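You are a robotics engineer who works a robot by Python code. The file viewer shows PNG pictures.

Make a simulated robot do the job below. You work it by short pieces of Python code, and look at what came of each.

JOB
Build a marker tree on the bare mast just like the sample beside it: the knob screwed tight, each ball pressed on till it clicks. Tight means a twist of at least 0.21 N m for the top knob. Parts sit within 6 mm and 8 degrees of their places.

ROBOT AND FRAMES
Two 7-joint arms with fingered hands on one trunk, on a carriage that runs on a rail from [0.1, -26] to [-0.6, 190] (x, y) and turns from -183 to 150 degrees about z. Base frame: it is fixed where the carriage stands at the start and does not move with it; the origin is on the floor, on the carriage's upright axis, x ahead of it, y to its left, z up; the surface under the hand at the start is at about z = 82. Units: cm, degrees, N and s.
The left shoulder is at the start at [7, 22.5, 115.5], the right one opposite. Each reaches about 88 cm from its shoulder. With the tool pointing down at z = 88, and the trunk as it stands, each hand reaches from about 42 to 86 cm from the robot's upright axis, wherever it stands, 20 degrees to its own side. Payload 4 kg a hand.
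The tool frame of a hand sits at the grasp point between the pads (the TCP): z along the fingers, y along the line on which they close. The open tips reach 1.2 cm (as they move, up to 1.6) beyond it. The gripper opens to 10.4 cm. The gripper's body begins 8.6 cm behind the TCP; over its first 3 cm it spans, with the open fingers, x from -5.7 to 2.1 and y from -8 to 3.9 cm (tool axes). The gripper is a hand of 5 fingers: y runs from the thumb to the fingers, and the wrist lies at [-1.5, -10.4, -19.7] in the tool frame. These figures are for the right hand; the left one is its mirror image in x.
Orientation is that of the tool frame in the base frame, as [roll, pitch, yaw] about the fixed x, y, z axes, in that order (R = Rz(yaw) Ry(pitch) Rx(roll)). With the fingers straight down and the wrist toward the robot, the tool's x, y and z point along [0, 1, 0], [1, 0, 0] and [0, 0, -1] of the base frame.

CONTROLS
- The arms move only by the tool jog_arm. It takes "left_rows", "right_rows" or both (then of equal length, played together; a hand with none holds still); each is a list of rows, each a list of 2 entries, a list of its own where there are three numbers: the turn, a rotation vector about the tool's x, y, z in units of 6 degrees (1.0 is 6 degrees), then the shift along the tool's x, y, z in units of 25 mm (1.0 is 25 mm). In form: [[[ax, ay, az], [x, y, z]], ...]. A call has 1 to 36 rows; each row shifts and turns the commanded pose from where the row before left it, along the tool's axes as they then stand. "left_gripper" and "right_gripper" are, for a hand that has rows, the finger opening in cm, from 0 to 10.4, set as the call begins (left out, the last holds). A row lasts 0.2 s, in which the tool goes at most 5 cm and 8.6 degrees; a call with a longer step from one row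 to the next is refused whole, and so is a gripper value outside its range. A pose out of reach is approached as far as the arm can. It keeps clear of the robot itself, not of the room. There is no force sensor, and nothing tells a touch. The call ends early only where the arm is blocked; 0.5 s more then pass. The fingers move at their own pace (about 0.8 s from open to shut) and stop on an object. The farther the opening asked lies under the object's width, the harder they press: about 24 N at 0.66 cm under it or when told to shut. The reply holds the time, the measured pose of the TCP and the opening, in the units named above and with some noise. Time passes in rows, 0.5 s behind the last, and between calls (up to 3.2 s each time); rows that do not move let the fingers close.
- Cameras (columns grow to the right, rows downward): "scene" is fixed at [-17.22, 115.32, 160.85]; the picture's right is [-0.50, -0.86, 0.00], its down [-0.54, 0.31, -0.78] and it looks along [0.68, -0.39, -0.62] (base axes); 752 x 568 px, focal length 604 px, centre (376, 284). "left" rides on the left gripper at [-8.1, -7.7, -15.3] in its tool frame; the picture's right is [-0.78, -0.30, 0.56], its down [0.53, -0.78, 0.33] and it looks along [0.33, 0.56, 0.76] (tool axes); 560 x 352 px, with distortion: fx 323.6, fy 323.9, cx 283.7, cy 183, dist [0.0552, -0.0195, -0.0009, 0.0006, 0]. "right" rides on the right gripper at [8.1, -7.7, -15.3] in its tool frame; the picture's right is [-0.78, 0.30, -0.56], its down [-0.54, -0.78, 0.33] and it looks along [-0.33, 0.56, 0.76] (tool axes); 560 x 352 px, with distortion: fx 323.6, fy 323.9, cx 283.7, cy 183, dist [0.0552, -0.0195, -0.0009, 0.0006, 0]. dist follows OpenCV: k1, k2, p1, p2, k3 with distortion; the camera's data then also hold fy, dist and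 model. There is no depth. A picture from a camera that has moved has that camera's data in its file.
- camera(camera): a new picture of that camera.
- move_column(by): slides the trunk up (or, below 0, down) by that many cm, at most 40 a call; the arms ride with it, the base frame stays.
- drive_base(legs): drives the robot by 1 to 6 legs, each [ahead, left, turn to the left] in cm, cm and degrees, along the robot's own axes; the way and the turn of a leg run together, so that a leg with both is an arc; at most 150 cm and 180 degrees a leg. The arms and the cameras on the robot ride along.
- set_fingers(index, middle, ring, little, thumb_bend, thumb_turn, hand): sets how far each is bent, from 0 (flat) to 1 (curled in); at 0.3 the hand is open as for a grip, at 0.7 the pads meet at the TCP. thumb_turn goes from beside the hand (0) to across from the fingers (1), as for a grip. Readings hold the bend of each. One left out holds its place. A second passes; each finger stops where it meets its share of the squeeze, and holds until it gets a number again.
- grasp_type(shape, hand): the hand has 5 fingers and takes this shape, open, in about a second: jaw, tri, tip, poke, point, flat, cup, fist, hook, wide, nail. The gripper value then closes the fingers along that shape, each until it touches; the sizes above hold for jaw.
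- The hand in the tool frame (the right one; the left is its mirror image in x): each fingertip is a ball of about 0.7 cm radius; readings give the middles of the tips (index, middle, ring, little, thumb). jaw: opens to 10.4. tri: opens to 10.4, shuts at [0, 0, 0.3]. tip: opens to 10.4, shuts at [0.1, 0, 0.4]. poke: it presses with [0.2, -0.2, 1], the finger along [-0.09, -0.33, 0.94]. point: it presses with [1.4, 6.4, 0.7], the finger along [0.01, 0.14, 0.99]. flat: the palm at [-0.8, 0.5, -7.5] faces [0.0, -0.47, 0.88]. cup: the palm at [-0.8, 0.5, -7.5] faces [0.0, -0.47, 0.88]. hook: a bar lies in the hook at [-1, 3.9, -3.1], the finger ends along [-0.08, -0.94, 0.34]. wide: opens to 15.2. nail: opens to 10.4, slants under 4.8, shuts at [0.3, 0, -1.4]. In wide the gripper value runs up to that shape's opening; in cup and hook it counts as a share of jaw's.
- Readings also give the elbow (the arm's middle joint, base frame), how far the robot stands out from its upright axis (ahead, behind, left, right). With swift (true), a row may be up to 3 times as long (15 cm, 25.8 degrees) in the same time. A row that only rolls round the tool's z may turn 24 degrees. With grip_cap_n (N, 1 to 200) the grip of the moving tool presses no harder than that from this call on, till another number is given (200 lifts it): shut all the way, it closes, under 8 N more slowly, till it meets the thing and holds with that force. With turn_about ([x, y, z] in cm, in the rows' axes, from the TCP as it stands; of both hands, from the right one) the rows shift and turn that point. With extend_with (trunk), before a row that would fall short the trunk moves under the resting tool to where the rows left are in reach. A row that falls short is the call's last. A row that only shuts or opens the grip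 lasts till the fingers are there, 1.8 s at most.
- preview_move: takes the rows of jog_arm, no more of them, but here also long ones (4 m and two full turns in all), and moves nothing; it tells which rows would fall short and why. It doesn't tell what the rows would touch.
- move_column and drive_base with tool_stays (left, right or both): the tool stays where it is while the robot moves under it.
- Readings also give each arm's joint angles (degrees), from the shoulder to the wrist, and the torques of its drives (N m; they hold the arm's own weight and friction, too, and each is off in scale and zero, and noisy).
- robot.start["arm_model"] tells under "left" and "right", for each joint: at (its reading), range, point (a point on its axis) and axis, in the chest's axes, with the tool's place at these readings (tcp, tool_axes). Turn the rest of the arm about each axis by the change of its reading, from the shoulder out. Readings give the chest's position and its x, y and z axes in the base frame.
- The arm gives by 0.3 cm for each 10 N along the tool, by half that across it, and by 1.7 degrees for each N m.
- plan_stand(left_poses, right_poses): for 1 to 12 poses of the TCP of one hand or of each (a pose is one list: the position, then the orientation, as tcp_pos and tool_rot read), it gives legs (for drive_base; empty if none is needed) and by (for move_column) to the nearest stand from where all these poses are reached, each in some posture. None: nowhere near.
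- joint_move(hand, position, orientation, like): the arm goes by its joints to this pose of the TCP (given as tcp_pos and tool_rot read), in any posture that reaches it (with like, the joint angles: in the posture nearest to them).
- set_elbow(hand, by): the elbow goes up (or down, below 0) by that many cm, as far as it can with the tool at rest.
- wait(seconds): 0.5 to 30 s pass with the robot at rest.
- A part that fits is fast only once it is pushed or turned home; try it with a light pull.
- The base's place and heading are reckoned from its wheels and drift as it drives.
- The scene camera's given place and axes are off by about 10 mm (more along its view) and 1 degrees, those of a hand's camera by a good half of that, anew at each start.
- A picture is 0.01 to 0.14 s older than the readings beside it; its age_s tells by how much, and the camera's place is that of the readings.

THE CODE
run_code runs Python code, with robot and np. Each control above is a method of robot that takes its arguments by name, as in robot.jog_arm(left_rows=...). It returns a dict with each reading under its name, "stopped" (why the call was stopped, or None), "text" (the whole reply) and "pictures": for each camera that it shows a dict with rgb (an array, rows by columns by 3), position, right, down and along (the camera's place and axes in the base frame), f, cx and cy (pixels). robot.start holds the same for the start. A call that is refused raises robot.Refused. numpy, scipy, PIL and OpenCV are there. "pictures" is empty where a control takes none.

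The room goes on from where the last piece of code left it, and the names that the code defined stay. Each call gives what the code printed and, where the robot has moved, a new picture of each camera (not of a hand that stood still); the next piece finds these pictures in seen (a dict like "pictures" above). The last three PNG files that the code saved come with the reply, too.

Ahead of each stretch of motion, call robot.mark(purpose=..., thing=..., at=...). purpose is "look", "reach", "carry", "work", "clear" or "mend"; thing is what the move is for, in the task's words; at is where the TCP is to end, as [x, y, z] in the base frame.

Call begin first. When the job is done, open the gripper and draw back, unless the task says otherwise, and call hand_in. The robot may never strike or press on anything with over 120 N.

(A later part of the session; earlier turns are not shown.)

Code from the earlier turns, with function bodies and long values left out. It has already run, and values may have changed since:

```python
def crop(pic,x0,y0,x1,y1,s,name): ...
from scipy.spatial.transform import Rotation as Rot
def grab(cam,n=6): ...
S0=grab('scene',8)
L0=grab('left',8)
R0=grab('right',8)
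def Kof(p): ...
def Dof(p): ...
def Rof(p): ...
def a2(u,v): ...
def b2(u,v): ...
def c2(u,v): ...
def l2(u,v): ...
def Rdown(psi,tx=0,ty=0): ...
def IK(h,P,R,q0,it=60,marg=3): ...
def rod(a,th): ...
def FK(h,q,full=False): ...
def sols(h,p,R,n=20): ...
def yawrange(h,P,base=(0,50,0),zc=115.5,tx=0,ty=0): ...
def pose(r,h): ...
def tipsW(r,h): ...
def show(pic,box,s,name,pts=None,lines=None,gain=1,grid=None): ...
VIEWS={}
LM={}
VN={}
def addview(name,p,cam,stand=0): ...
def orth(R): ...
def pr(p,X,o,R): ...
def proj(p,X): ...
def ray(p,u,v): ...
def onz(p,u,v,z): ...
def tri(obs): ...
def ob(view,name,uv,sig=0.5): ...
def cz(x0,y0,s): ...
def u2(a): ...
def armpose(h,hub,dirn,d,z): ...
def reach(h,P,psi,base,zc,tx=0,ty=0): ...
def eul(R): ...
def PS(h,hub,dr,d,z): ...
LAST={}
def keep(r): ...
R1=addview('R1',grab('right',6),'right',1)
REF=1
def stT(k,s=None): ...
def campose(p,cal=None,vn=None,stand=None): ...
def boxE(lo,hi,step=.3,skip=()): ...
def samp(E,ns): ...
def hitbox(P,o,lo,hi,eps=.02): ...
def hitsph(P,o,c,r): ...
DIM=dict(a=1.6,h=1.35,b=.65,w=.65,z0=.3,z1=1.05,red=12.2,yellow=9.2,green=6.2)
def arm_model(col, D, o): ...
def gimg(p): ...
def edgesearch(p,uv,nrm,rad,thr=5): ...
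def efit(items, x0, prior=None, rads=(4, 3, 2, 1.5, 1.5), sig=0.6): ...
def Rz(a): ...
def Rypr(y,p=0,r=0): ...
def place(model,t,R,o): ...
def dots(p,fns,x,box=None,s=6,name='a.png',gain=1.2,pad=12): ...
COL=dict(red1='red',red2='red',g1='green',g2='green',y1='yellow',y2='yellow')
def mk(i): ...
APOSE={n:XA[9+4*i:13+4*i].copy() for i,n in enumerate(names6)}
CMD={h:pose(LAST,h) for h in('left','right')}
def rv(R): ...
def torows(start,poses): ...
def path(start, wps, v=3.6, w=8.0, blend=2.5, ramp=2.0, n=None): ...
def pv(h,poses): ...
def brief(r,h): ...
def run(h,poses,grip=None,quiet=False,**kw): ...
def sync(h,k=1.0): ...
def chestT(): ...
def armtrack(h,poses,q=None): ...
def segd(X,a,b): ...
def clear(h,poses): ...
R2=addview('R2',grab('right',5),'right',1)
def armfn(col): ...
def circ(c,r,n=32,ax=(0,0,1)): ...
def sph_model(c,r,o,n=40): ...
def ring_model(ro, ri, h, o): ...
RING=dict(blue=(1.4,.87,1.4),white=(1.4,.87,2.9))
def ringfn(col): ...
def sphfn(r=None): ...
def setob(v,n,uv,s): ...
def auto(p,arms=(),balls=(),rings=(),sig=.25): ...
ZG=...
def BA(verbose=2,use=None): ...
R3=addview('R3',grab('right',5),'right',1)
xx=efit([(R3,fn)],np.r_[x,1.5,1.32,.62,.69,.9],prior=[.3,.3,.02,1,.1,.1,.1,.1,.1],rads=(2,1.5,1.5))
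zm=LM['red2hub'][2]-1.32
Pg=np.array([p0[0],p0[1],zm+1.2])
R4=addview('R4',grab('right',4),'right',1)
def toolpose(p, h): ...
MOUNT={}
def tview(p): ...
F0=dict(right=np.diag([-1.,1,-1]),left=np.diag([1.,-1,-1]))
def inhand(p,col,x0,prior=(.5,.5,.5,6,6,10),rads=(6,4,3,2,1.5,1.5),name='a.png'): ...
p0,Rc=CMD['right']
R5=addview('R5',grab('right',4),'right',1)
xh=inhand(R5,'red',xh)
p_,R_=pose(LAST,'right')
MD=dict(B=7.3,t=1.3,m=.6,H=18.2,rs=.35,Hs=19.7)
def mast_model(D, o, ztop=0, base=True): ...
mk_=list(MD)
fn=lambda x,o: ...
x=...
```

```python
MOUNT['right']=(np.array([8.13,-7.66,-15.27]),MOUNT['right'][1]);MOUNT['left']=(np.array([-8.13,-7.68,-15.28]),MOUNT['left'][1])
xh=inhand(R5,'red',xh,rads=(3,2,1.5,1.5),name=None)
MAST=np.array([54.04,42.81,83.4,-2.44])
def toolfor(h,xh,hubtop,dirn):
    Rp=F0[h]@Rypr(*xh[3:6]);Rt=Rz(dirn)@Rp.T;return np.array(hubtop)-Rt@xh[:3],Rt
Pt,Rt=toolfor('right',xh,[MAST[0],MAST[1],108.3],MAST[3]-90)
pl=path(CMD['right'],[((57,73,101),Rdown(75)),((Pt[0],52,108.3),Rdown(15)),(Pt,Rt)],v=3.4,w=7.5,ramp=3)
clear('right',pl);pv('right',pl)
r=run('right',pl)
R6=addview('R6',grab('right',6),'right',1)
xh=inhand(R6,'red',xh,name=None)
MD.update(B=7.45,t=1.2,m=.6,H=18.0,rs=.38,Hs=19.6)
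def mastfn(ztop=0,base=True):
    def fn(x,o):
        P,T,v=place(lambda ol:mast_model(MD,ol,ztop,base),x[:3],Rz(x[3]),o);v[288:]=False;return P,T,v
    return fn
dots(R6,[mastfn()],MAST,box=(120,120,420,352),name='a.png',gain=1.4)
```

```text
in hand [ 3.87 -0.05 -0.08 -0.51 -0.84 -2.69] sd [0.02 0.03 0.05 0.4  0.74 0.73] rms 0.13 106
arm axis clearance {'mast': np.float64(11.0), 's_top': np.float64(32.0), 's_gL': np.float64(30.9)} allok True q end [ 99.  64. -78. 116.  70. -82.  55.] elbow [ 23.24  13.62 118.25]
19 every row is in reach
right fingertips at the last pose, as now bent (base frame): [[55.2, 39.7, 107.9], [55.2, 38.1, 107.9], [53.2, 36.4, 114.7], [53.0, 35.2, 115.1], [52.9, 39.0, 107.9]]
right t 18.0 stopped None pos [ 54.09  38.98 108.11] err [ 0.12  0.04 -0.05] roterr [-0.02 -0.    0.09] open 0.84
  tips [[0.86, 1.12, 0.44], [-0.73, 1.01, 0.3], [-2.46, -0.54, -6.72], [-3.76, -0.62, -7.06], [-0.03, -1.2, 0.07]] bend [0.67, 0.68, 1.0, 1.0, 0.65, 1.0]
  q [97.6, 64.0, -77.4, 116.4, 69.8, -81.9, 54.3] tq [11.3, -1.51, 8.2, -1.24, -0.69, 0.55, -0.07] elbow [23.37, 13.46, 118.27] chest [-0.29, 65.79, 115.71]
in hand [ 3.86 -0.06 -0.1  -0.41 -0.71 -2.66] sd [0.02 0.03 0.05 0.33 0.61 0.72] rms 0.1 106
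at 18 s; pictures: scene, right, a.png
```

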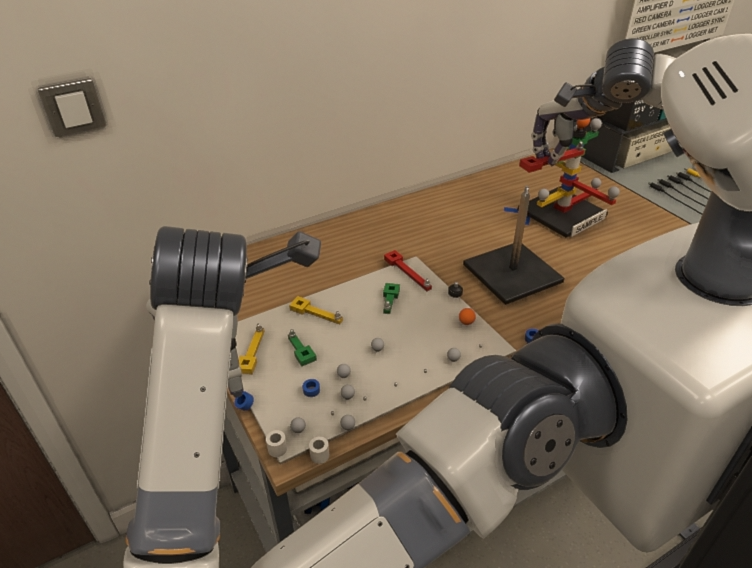

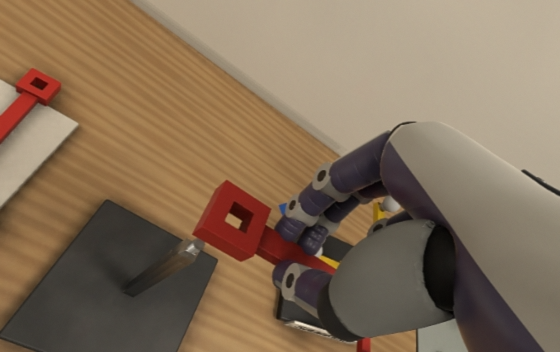

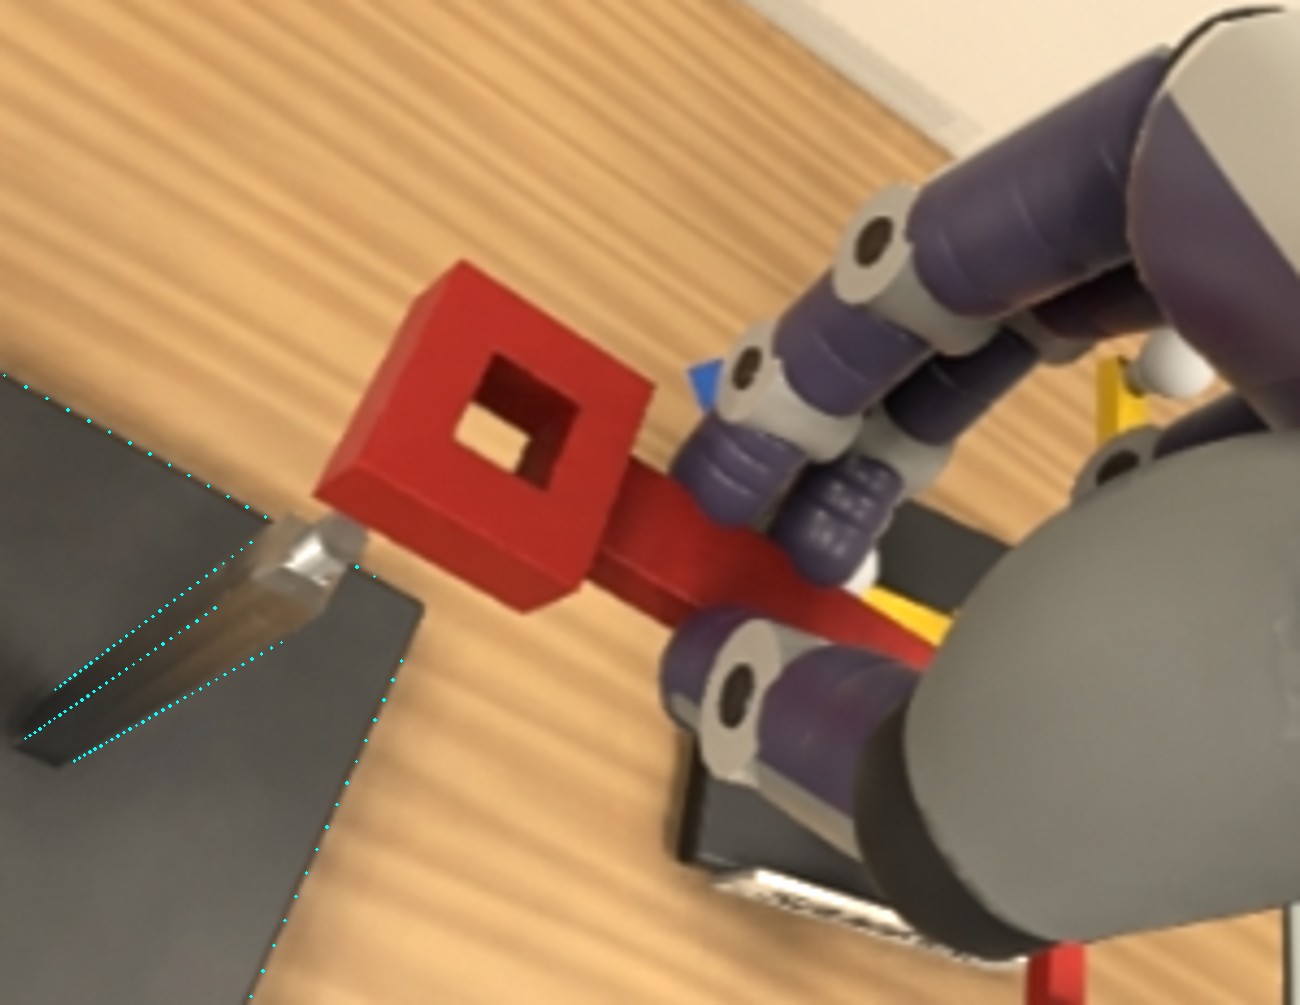

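```python
S6=addview('S6',grab('scene',6),'scene')
def basecorners(x): 
    B=MD['B'];return np.array([[B,B,0],[-B,B,0],[-B,-B,0],[B,-B,0]])@Rz(x[3]).T+x[:3]
def automast(p,ztop=0,sig=.35):
    x=efit([(p,mastfn(ztop))],MAST,prior=[.5,.5,.5,1],rads=(3,2,1.5,1.5));print(p['name'],'mast',x,round(efit.rms,2),efit.n)
    H,W=p['rgb'].shape[:2]
    for i,q in enumerate(proj(p,basecorners(x))):
        if 0<q[0]<W and 0<q[1]<H: setob(p['name'],'bc%d'%i,q,sig)
    return x
fn=lambda x,o:(lambda a:(a[0][:288],a[1][:288],a[2][:288]))(place(lambda ol:mast_model(dict(MD,B=x[4],t=x[5],m=x[6]),ol),x[:3],Rz(x[3]),o))
x=efit([(L0,fn),(S0,fn),(R6,fn)],np.r_[MAST,7.45,1.2,.6],rads=(3,2,1.5,1.5));print(x,efit.rms)
MD.update(B=x[4],t=x[5]);MAST=x[:4].copy()
for p in(L0,S0,R6):automast(p)
ZG[1]=['bc0','bc1','bc2','bc3']
auto(R6,['red1']);ob('R6','mtop',cz(120,120,1300/300)(343,537),.7)
BA(1)
for n in('bc0','bc1','bc2','bc3','mtop','red1hub'):print(n,LM[n],BA.sd[n])
print('centre',np.mean([LM['bc%d'%i] for i in range(4)],0))
x=efit([(L0,mastfn()),(S0,mastfn()),(R6,mastfn())],MAST,rads=(2,1.5,1.5));print('mast',x,efit.rms);MAST=x.copy()
xh=inhand(R6,'red',xh,rads=(2,1.5),name=None)
def worldof(p,xh):
    h=p['cam'];o,R=campose(p);ot,Rt=campose(tview(p));A=R.T@Rt
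    return A@(xh[:3]-ot)+o,Rot.from_matrix(A@F0[h]@Rypr(*xh[3:6])).as_euler('ZYX',degrees=True)
hw,aw=worldof(R6,xh);print('hub',hw,aw)
xs=efit([(R6,armfn('red')),(S6,armfn('red'))],np.r_[hw,aw],rads=(2,1.5,1.5));print('two views',xs,efit.sd)
dots(S6,[lambda x,o:armfn('red')(np.r_[hw,aw],o),lambda x,o:mastfn()(MAST,o)],None,box=(500,135,600,235),s=10,name='a.png')
```

```text
[54.05 42.81 83.56 -2.53  7.43  1.09  0.58] 0.13956846848708632
L0 mast [54.   42.8  83.66 -2.38] 0.18 203
S0 mast [54.18 42.66 83.39 -2.59] 0.14 211
R6 mast [54.05 42.81 83.53 -2.6 ] 0.13 122
R6 [('red1', 0.1, 111.0, -175.4)]
{'scene': array([-0.75,  0.57, -0.97,  0.82,  0.44, -0.36]), 'left': array([-0.01,  0.26,  0.38,  0.06, -0.21, -0.  ]), 'right': array([-0.67, -0.15,  0.52, -0.5 , -0.31, -0.22])} {0: array([-0.26,  0.12, -0.04]), 1: array([0., 0., 0.])} cost 25.6 318
sd [0.21 0.2  0.2  0.12 0.11 0.08 0.1  0.09 0.1  0.15 0.13 0.12 0.06 0.06 0.07 0.14 0.12 0.1  0.14 0.16 0.13]
[('R0', 'tr2', [0.6, 1.3]), ('R2', 'tr0_2', [-1.2, -0.1])]
bc0 [61.82 49.94 83.55] [0.09 0.07 0.11]
bc1 [46.93 50.61 83.56] [0.09 0.07 0.11]
bc2 [46.3  35.75 83.55] [0.1  0.09 0.11]
bc3 [61.15 35.09 83.55] [0.11 0.09 0.11]
mtop [ 53.99  42.9  103.02] [0.09 0.07 0.1 ]
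red1hub [70.08 62.13 84.1 ] [0.09 0.07 0.12]
centre [54.05 42.85 83.55]
mast [54.05 42.85 83.55 -2.63] 0.16958219245056985
in hand [ 3.85 -0.05 -0.1  -0.41 -0.66 -2.7 ] sd [0.02 0.03 0.05 0.32 0.6  0.72] rms 0.1 106
hub [ 54.14  42.8  108.17] [-92.3    0.23   0.05]
two views [ 54.02  42.87 108.43 -92.43   0.49   0.27] [0.02 0.01 0.03 0.36 0.44 0.8 ]
at 18 s; pictures: a.png
```

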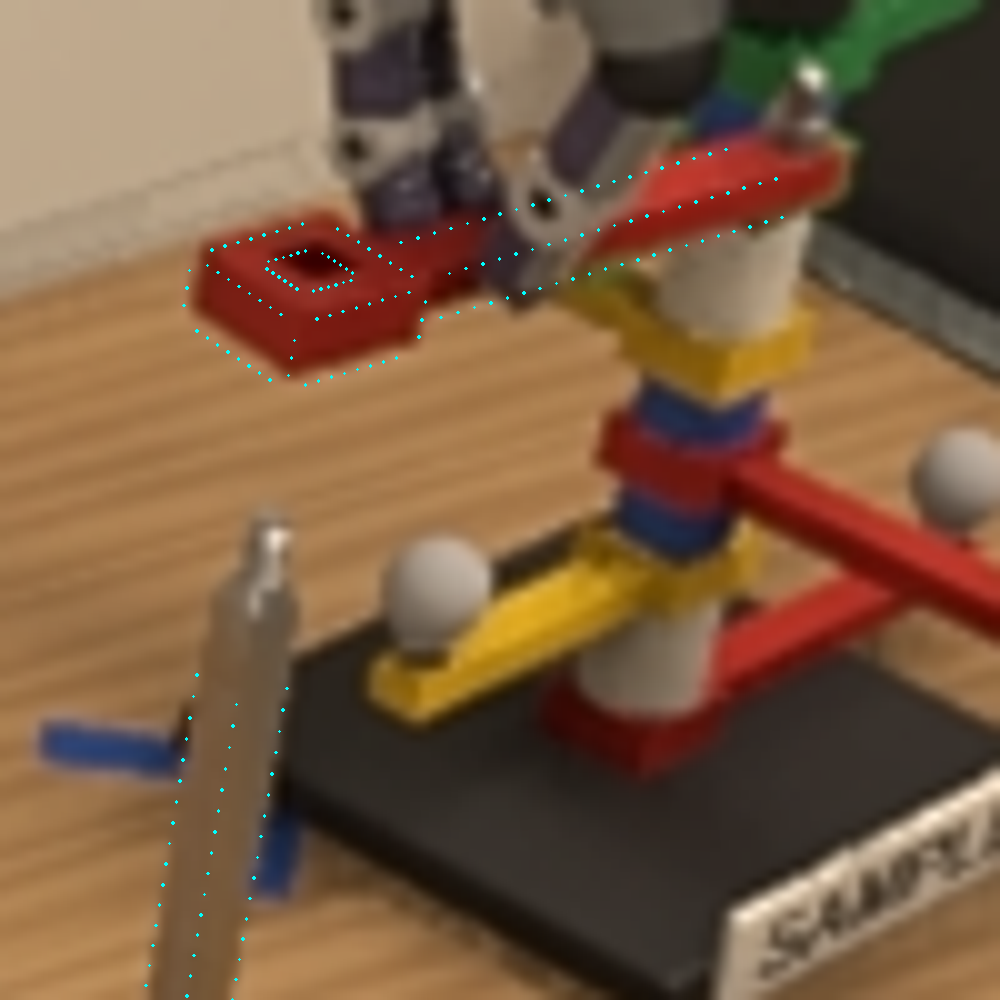

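```python
p0,Rc=CMD['right']
d=np.array([-.04,.03,0]);Rc2=Rz(-.2)@Rc
r=run('right',path(CMD['right'],[(p0+d+[0,0,-3.2],Rc2,.5),(p0+d+[0,0,-5.3],Rc2,.2)]))
R7=addview('R7',grab('right',6),'right',1)
xh=inhand(R7,'red',xh,rads=(2,1.5),name=None);print(worldof(R7,xh))
xm=efit([(R7,mastfn())],MAST,prior=[.5,.5,.02,1],rads=(3,2,1.5));print(xm)
show(R7,(150,160,300,290),8,'a.png',proj(R7,[[MAST[0],MAST[1],103.05]]),gain=1.4)
```

```text
right t 19.8 stopped None pos [ 54.14  38.97 102.78] err [ 0.21  0.   -0.08] roterr [-0.22  0.01 -0.11] open 0.84
  tips [[0.77, 1.01, 0.41], [-0.73, 1.01, 0.3], [-2.46, -0.54, -6.72], [-3.76, -0.62, -7.06], [-0.03, -1.2, 0.07]] bend [0.67, 0.68, 1.0, 1.0, 0.65, 1.0]
  q [91.4, 65.5, -79.7, 119.2, 63.4, -77.1, 57.8] tq [11.0, -0.23, 7.86, -0.57, -0.76, 0.63, -0.08] elbow [22.69, 13.17, 116.43] chest [-0.29, 65.8, 115.71]
in hand [ 3.85 -0.08 -0.14 -0.37 -0.52 -2.59] sd [0.02 0.03 0.06 0.35 0.69 0.8 ] rms 0.13 103
(array([ 54.27,  42.99, 103.03]), array([-92.74,   0.36,   0.24]))
[54.18 43.04 83.56 -2.56]
at 20 s; pictures: scene, right, a.png
```

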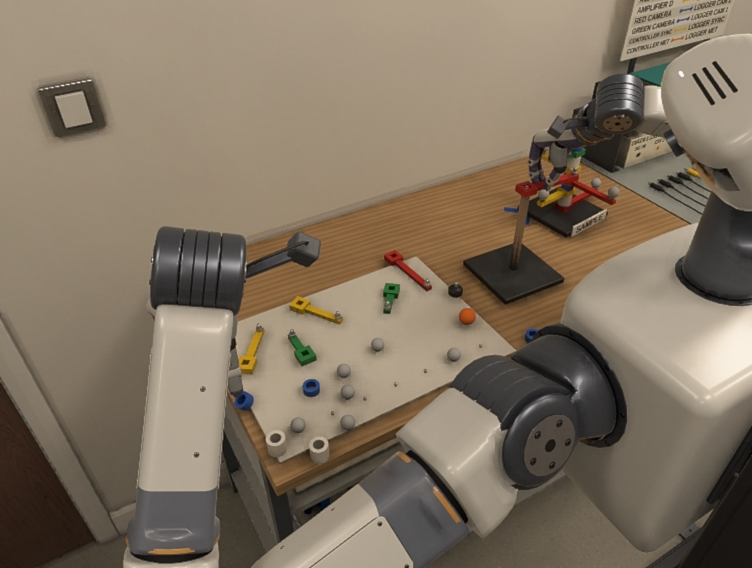

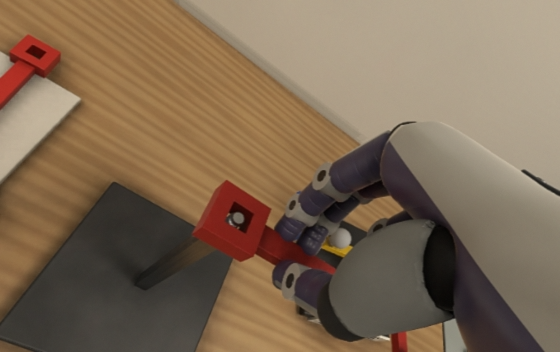

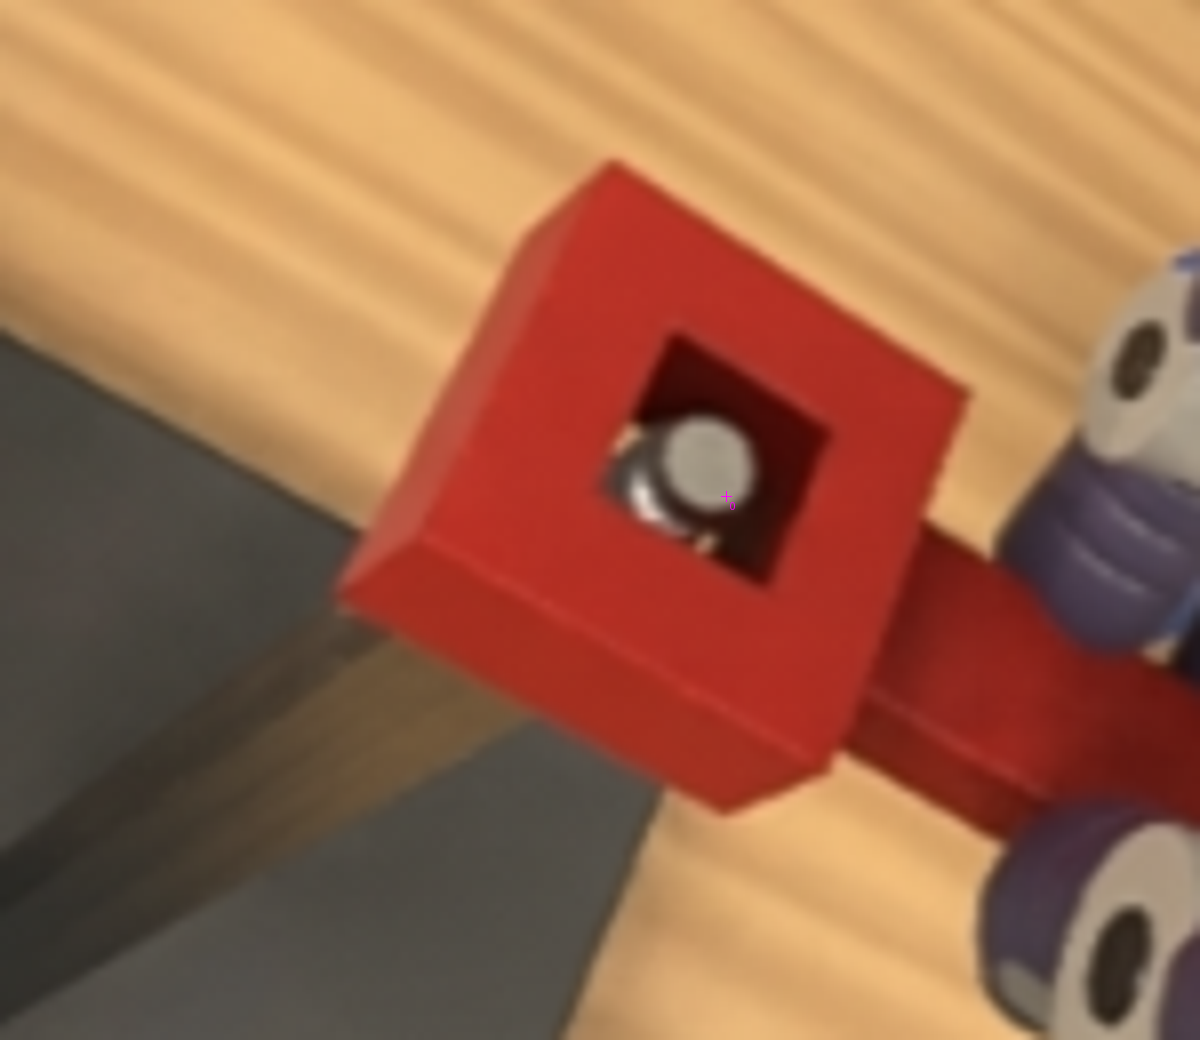

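```python
p0,Rc=CMD['right']
r=run('right',path(CMD['right'],[(p0+[-.05,.02,-.5],Rc,.15),(p0+[-.05,.02,-3.2],Rc,.2)]))
R8=addview('R8',grab('right',4),'right',1)
xh=inhand(R8,'red',xh,rads=(4,2,1.5));print(worldof(R8,xh))
xm=efit([(R8,mastfn())],MAST,prior=[.5,.5,.02,1],rads=(3,2,1.5));print(xm)
```

```text
right t 21.6 stopped None pos [53.98 39.01 99.63] err [ 0.1   0.02 -0.03] roterr [-0.22  0.01 -0.01] open 0.84
  tips [[0.77, 1.01, 0.41], [-0.73, 1.01, 0.3], [-2.46, -0.54, -6.72], [-3.76, -0.62, -7.06], [-0.03, -1.2, 0.07]] bend [0.67, 0.68, 1.0, 1.0, 0.65, 1.0]
  q [90.5, 66.2, -84.1, 120.2, 60.0, -73.3, 60.1] tq [10.79, -0.46, 7.99, -0.1, -0.77, 0.57, -0.05] elbow [22.15, 12.88, 115.69] chest [-0.3, 65.74, 115.45]
in hand [ 3.86 -0.08 -0.14 -0.37 -0.67 -2.84] sd [0.03 0.03 0.07 0.42 0.86 1.14] rms 0.17 95
(array([54.15, 42.9 , 99.84]), array([-92.77,   0.14,  -0.07]))
[54.1  42.9  83.56 -2.62]
at 22 s; pictures: scene, right, a.png
```

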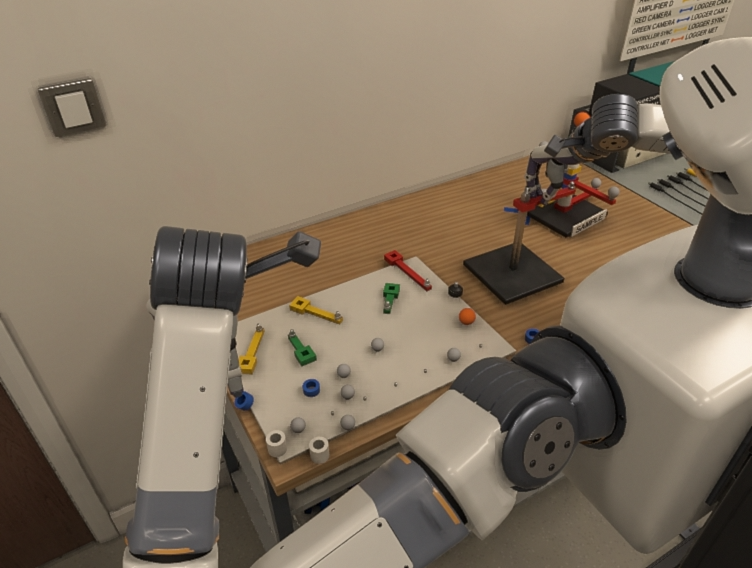

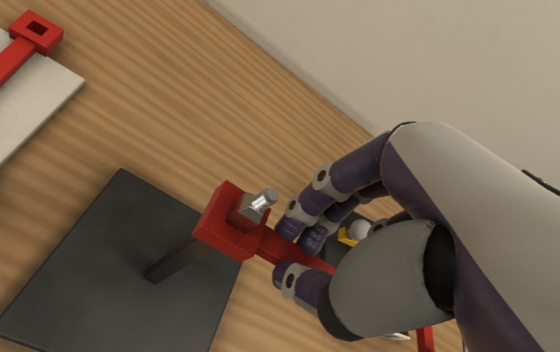

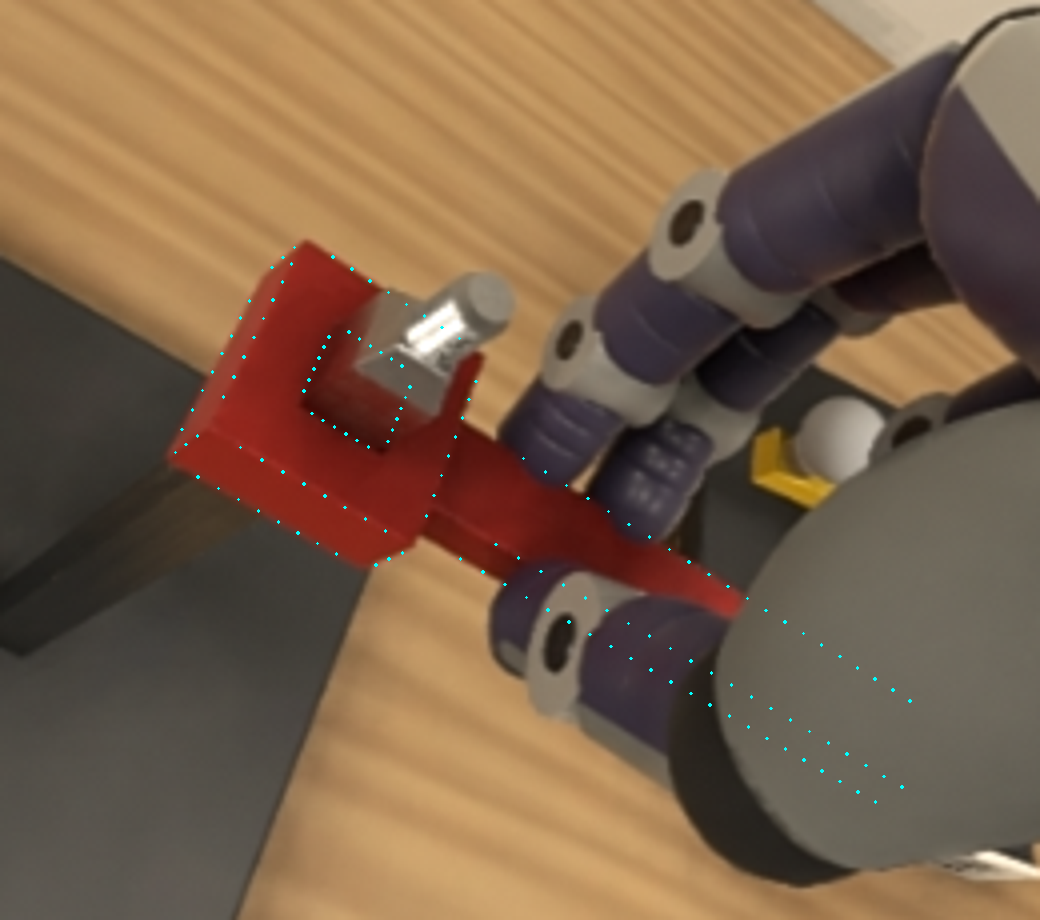

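```python
p0,Rc=CMD['right']
pl=path(CMD['right'],[(p0+[0,0,-13.4],Rc,.33),(p0+[0,0,-14.7],Rc,.15)]);clear('right',pl)
r=run('right',pl)
R9=addview('R9',grab('right',4),'right',1)
xh=inhand(R9,'red',xh,rads=(4,2,1.5));print(worldof(R9,xh))
xm=efit([(R9,mastfn())],MAST,prior=[.5,.5,.5,1],rads=(4,3,2,1.5));print(xm,efit.sd)
```

```text
arm axis clearance {'mast': np.float64(12.7), 's_top': np.float64(30.9), 's_gL': np.float64(27.4)} allok True q end [ 75.  65. -93. 117.  39. -59.  71.] elbow [ 22.58  13.43 111.03]
right t 25.3 stopped None pos [54.53 38.66 87.36] err [ 0.65 -0.33  2.4 ] roterr [-1.89 -1.94  0.2 ] open 0.15
  tips [[0.91, 0.25, 0.25], [-1.01, -0.2, 0.0], [-2.49, -0.35, -6.81], [-3.73, -0.56, -7.11], [0.13, -0.18, 0.01]] bend [0.71, 0.73, 1.0, 1.0, 0.69, 1.0]
  q [75.1, 64.5, -90.1, 117.5, 39.0, -61.7, 68.6] tq [-8.43, -1.62, -9.12, 1.08, 4.27, -0.27, 0.53] elbow [22.52, 13.59, 111.45] chest [-0.7, 66.02, 115.64]
in hand [  3.91  -0.31  -0.18  -3.65 -10.54   1.96] sd [0.12 0.27 0.44 2.19 5.47 3.28] rms 0.2 20
(array([54.33, 42.72, 87.49]), array([-96.53, -11.07,   6.79]))
[54.16 42.88 83.45 -2.67] [0.01 0.01 0.02 0.14]
at 25 s; pictures: scene, right, left, a.png
```

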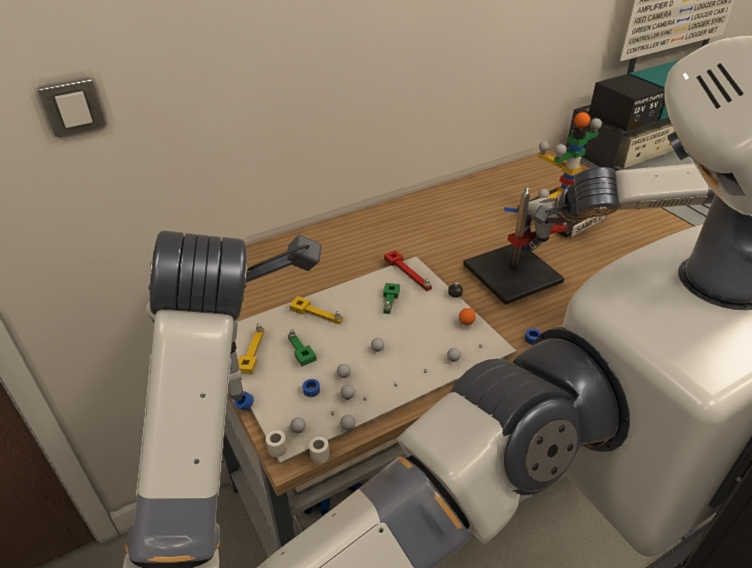

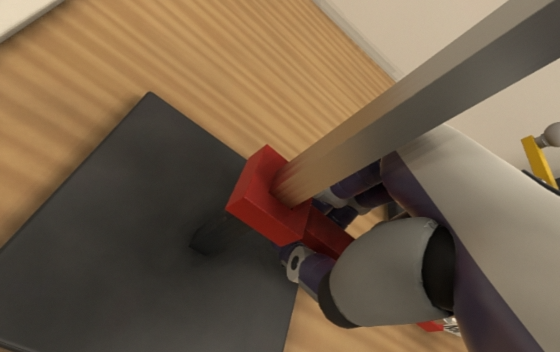

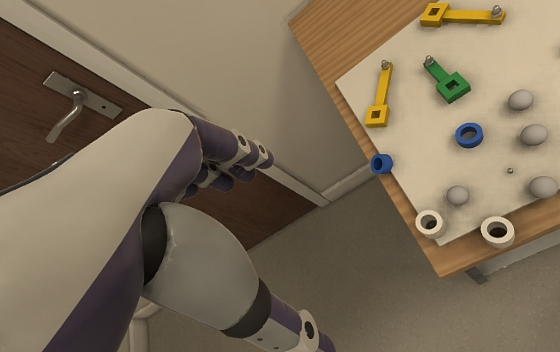

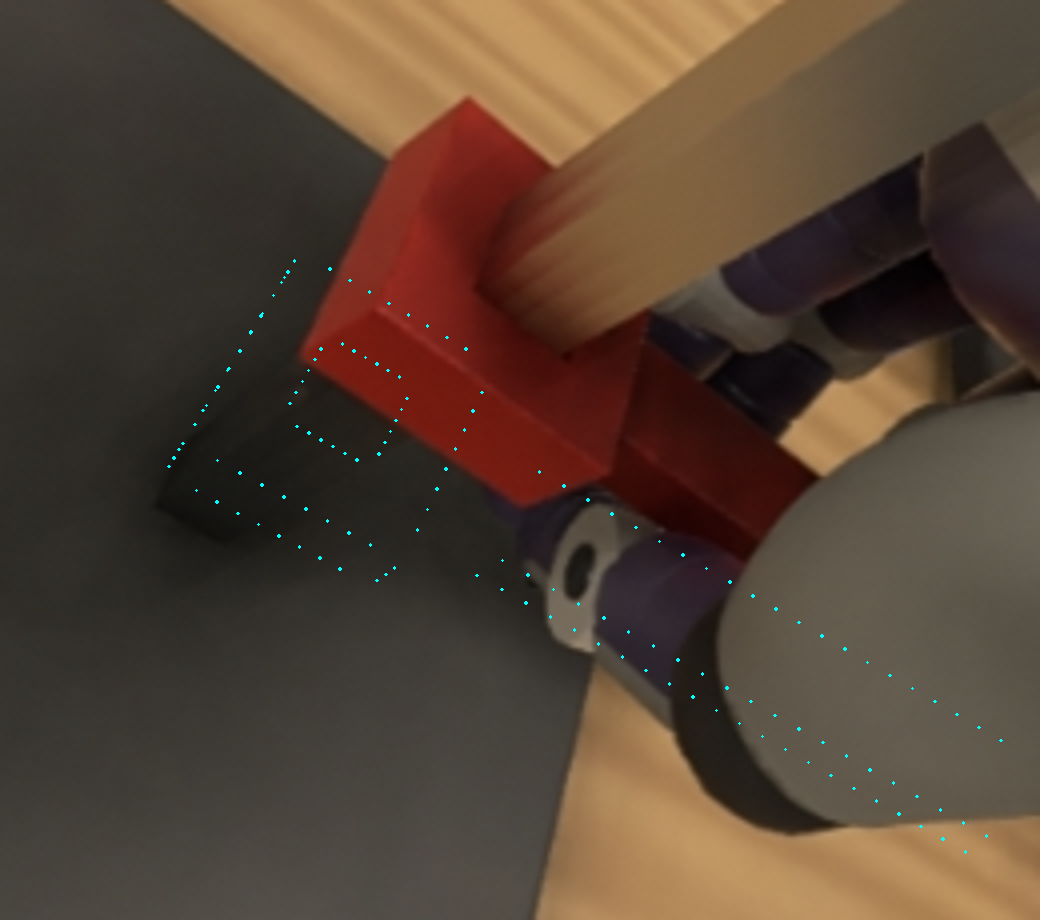

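```python
S9=addview('S9',grab('scene',6),'scene')
c,C=chestT();q=np.array(LAST['right_joint angles']);p,T,pts_,ax=FK('right',q,True)
J=np.r_[np.cross(ax,(p-pts_)/100).T,ax.T]
dt=np.array(LAST['right_joint torques'])-np.array([10.6,-0.5,7.9,0.8,-0.6,0.6,-0.05])
W=np.linalg.lstsq(J.T,-dt,rcond=None)[0];print('wrench on hand',W,'resid',J.T@W+dt)
Fv,Mv=W[:3],W[3:];print('line of action point rel TCP',100*np.cross(Fv,Mv)/(Fv@Fv))
for z0 in(89.5,90,90.5):
    x=efit([(R9,armfn('red'))],[54.16,42.88,z0,-92.6,0,0],prior=[.3,.3,1,3,6,6],rads=(8,6,4,3,2,1.5));print(x,efit.rms,efit.n)
dots(R9,[armfn('red')],x,box=(150,80,460,352),name='a.png',gain=1.6)
show(S9,(480,150,660,290),7,'b.png',gain=1.4)
```

```text
wrench on hand [ 7.76 -1.13 37.65 -1.23  0.68 -0.1 ] resid [ 0.57 -0.   -0.68 -0.    0.03  0.16  0.23]
line of action point rel TCP [-1.72 -3.08  0.26]
[ 54.21  42.39  88.72 -94.97  -5.31  -7.74] 0.20541639780256785 32
[ 54.34  42.77  89.98 -92.6   -2.66  -2.86] 0.11184755808569587 32
[ 53.64  43.16  91.35 -95.84  -4.36   5.74] 0.3087116912900907 38
at 25 s; pictures: a.png, b.png
```

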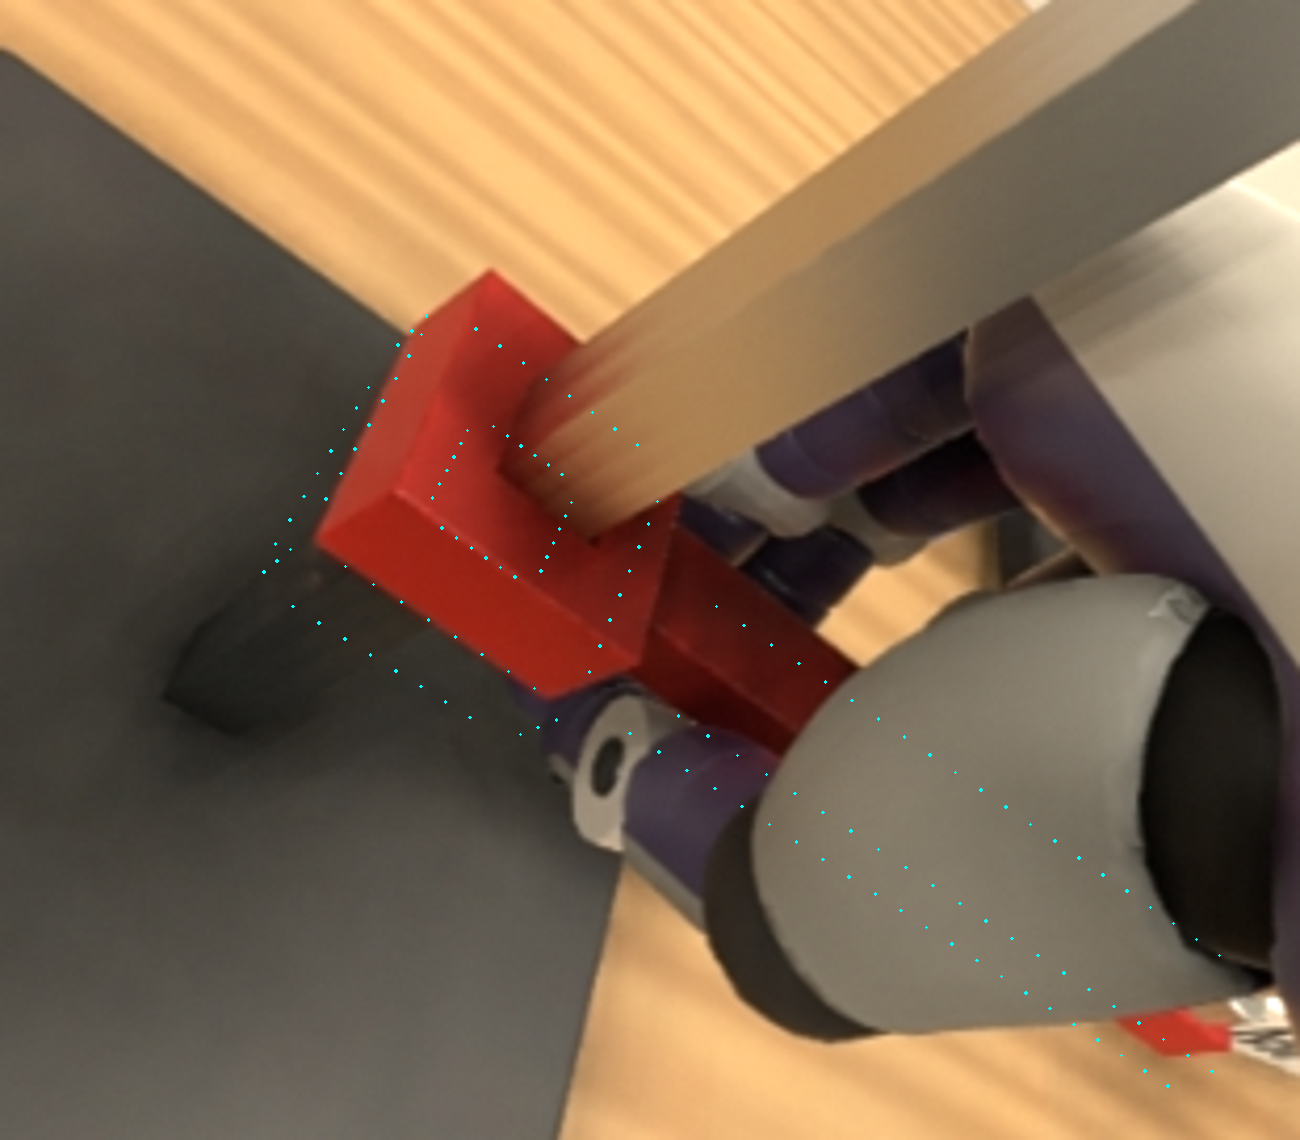

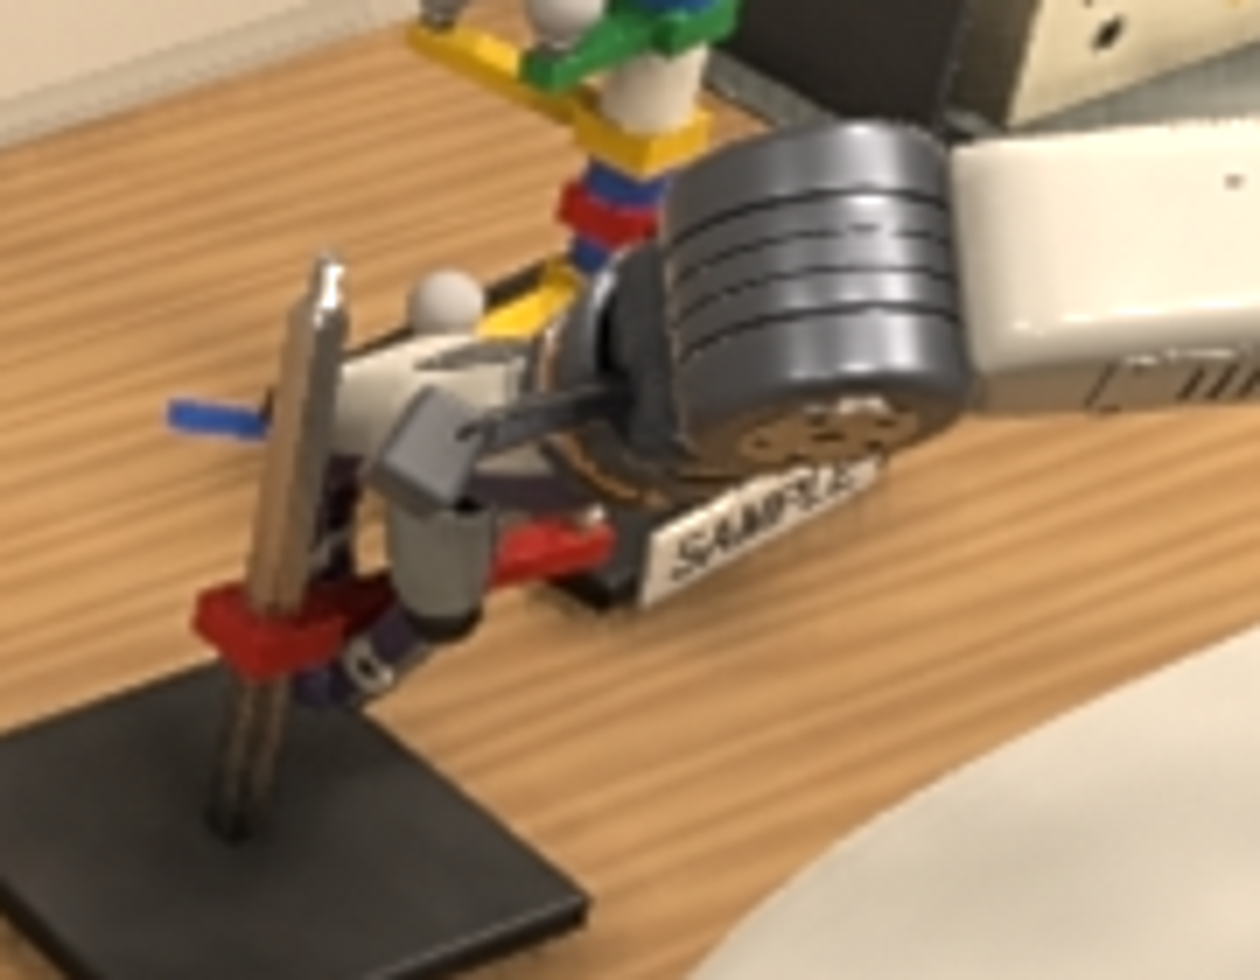

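```python
robot.mark(purpose='mend',thing='first red arm',at=[54,39,95])
p0,Rc=CMD['right']
r=run('right',path(CMD['right'],[(p0+[0,0,3.2],Rc,.2),(p0+[0,0,10.5],Rc,.45)]),grip=3.8)
R10=addview('R10',grab('right',4),'right',1);S10=addview('S10',grab('scene',4),'scene')
xm=efit([(R10,mastfn())],MAST,prior=[.5,.5,.02,1],rads=(4,3,2,1.5));print(xm,efit.sd)
xm=efit([(S10,mastfn())],MAST,prior=[.5,.5,.02,1],rads=(2,1.5));print(xm,efit.sd)
xm=efit([(S0,mastfn())],MAST,prior=[.5,.5,.02,1],rads=(2,1.5));print(xm,efit.sd)
```

```text
right t 28.0 stopped None pos [54.01 39.   95.54] err [0.13 0.01 0.08] roterr [-0.12  0.   -0.01] open 3.79
  tips [[0.94, 2.61, 0.42], [-0.96, 2.52, 0.41], [-2.48, -0.67, -5.49], [-3.66, -0.79, -6.27], [-0.07, -2.63, 0.29]] bend [0.56, 0.55, 0.95, 0.96, 0.56, 1.0]
  q [84.7, 66.5, -85.5, 120.6, 53.8, -69.4, 62.6] tq [11.53, 0.34, 7.9, 0.01, -0.57, 0.41, -0.08] elbow [22.21, 12.9, 114.24] chest [-0.26, 65.75, 115.6]
[54.21 42.84 83.63 -2.44] [0.02 0.01 0.03 0.15]
[54.01 42.85 83.55 -2.68] [0.03 0.03 0.02 0.32]
[54.02 42.84 83.55 -2.62] [0.03 0.03 0.02 0.31]
at 28 s; pictures: scene, right, left
```

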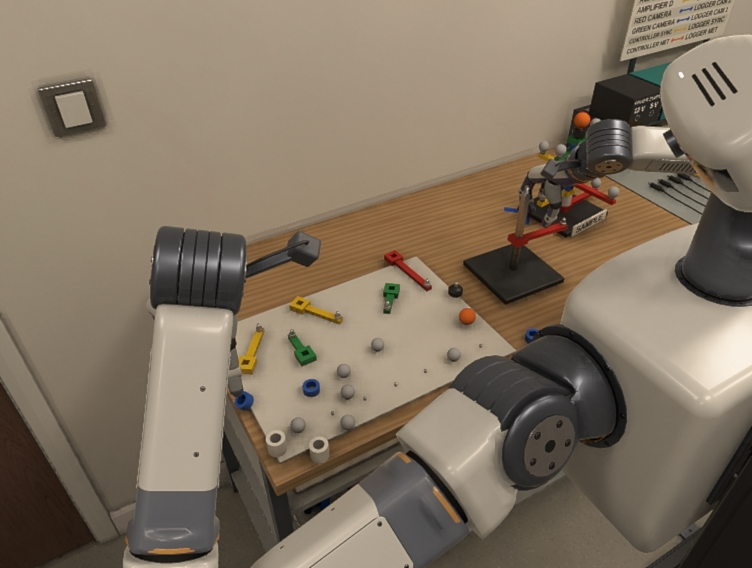

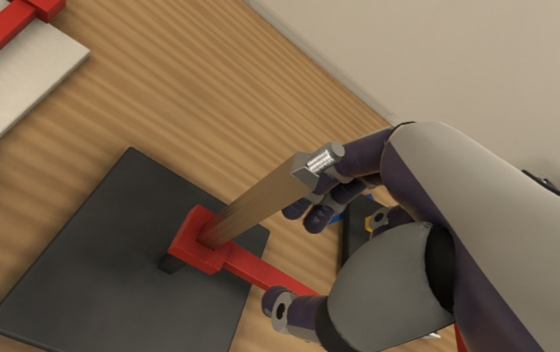

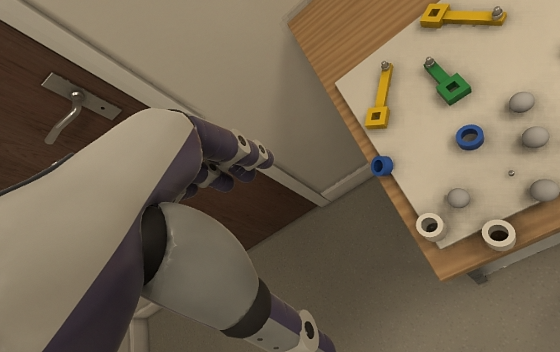

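```python
sync('right',.3)
PARK=(np.array([46,23,107.]),Rdown(35))
p0,Rc=CMD['right']
pl=path(CMD['right'],[(p0+[-1,-3,7],Rdown(3)),PARK],ramp=3);clear('right',pl);pv('right',pl)
def fakeview(h,P,R):
    q=dict(VIEWS['R1' if h=='right' else 'L1']);q.pop('R0',None);q.pop('name');q['position']=P+R@MOUNT[h][0];q['right'],q['down'],q['along']=MOUNT[h][1]@R.T;q['stand']=REF;return q
print(proj(fakeview('right',*PARK),[[54,42.8,106],[54,42.8,84]]))
robot.mark(purpose='clear',thing='first red arm',at=list(PARK[0]))
r=run('right',pl)
R11=addview('R11',grab('right',5),'right',1)
sync('left')
Rw=Rdown(-2.5,-3,-24);Pw=LM['w1']+[0,0,-.7]
pl=path(CMD['left'],[(Pw+[0,0,7],Rw),(Pw,Rw,.4)])
pv('left',pl)
pl2=path((Pw,Rw),[(Pw+[1,-2,12],Rw),((52,55,109),Rw),((54,42.8,109),Rw),((54,42.8,87),Rw)])
for a in(pl+pl2[:14],):pv('left',a)
rows=torows(CMD['left'],[(Pw+[0,0,7],Rw),(Pw,Rw),(Pw+[1,-2,12],Rw),(np.array((52,55,109)),Rw),(np.array((54,42.8,109)),Rw),(np.array((54,42.8,87)),Rw)])
print(robot.preview_move(left_rows=rows)['text'])
clear('left',pl+pl2)
```

```text
arm axis clearance {'mast': np.float64(17.7), 's_top': np.float64(32.1), 's_gL': np.float64(30.7)} allok True q end [ 95.  90. -76. 105. 107. -74. -19.] elbow [  8.69   9.27 116.26]
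10 every row is in reach
right fingertips at the last pose, as now bent (base frame): [[47.7, 25.2, 106.6], [48.7, 23.7, 106.6], [46.9, 20.5, 112.5], [47.6, 19.5, 113.2], [43.9, 21.4, 106.7]]
[[234.97 -27.86]
 [157.91 116.42]]
right t 30.5 stopped None pos [ 46.08  23.06 107.02] err [0.08 0.06 0.02] roterr [ 0.07 -0.44  0.2 ] open 3.79
  tips [[0.94, 2.61, 0.42], [-0.96, 2.52, 0.41], [-2.48, -0.67, -5.49], [-3.66, -0.79, -6.27], [-0.07, -2.63, 0.29]] bend [0.56, 0.55, 0.95, 0.96, 0.56, 1.0]
  q [91.9, 90.2, -72.5, 105.3, 107.1, -73.1, -19.0] tq [6.9, -1.55, 7.96, -0.35, 0.14, 0.68, -0.04] elbow [8.55, 9.41, 116.35] chest [-0.26, 65.75, 115.6]
13 every row is in reach
left fingertips at the last pose, as now bent (base frame): [[43.9, 101.7, 85.1], [44.1, 103.2, 84.3], [44.2, 104.9, 84.0], [43.9, 107.0, 85.1], [32.3, 102.5, 84.3]]
27 every row is in reach
left fingertips at the last pose, as now bent (base frame): [[53.7, 68.2, 105.3], [53.9, 69.7, 104.5], [54.1, 71.4, 104.2], [53.8, 73.6, 105.3], [42.1, 69.1, 104.6]]
every row is in reach
left fingertips at the last pose, as now bent (base frame): [[59.7, 42.1, 87.0], [59.8, 43.6, 86.2], [60.0, 45.3, 85.9], [59.7, 47.4, 87.0], [48.0, 42.9, 86.3]]
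arm axis clearance {'mast': np.float64(14.7), 's_top': np.float64(41.8), 's_gL': np.float64(37.2)} allok True q end [ 59.  -5. -75.  82.  20. -73.  88.] elbow [35.71 83.22 98.48]
at 31 s; pictures: scene, right
```

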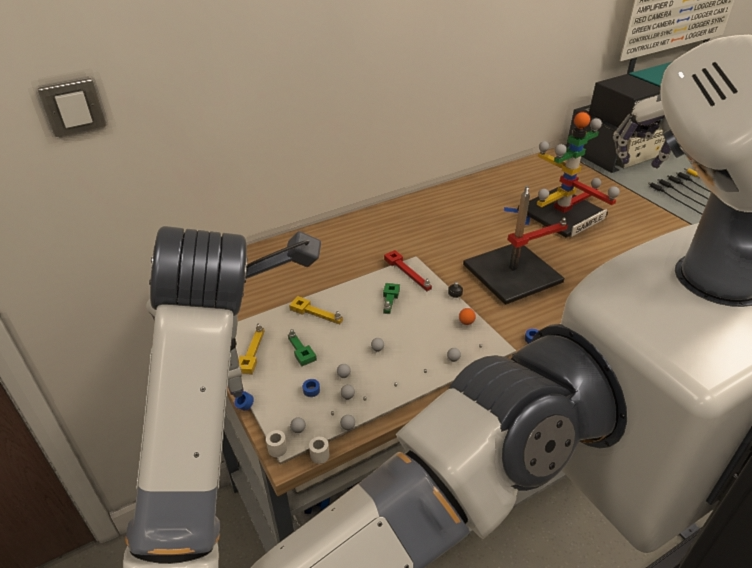

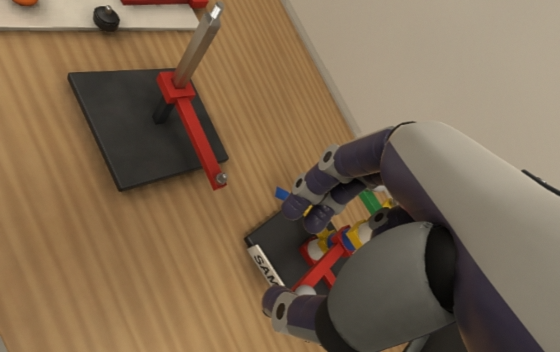

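```python
Pw=LM['w1']+[0,0,-.9]
robot.mark(purpose='reach',thing='first white spacer',at=list(Pw))
r=keep(robot.grasp_type(shape='tri',hand='left'))
r=run('left',path(CMD['left'],[(Pw+[0,0,6.5],Rw)],ramp=3),grip=4.3)
L2=addview('L2',grab('left',5),'left',1)
RING.update(blue=(1.45,.88,1.32),white=(1.45,.88,2.8))
BR=dict(orange=1.6)
def overlay(p,arms=(),balls=(),rings=(),extra=(),name='a.png',box=(0,0,560,352),gain=1.2):
    fns=[(lambda x,o,n=n:armfn(COL[n])(np.r_[LM[n+'hub'],APOSE[n][3]],o)) for n in arms]+[(lambda x,o,n=n:sph_model(LM[n],BR.get(n,1.21),o)) for n in balls]+[(lambda x,o,n=n:ringfn('blue' if n[0]=='b' else 'white')(np.r_[LM[n],0,0],o)) for n in rings]+list(extra)
    return dots(p,fns,None,box=box,name=name,gain=gain)
overlay(L2,['y1','y2','g2'],['ball1','ball2','ball3','ball4','ball5'],['w1','w2','b2'])
```

```text
left t 33.6 stopped None pos [ 38.04 102.4   91.11] err [-0.23  0.   -0.11] roterr [ 0.2  -0.1   0.24] open 4.28
  tips [[-0.95, 2.74, 0.46], [0.82, 2.82, 0.35], [2.5, -0.68, -5.44], [3.71, -0.78, -6.18], [-0.01, -2.99, 0.33]] bend [0.54, 0.53, 0.95, 0.96, 0.54, 1.0]
  q [-27.5, 46.6, 40.3, 129.0, 76.7, -72.7, 14.8] tq [2.85, 7.38, 6.54, 1.54, 0.16, 1.27, 0.06] elbow [-2.33, 113.87, 95.15] chest [-0.25, 65.76, 115.55]
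at 34 s; pictures: scene, left, a.png
```

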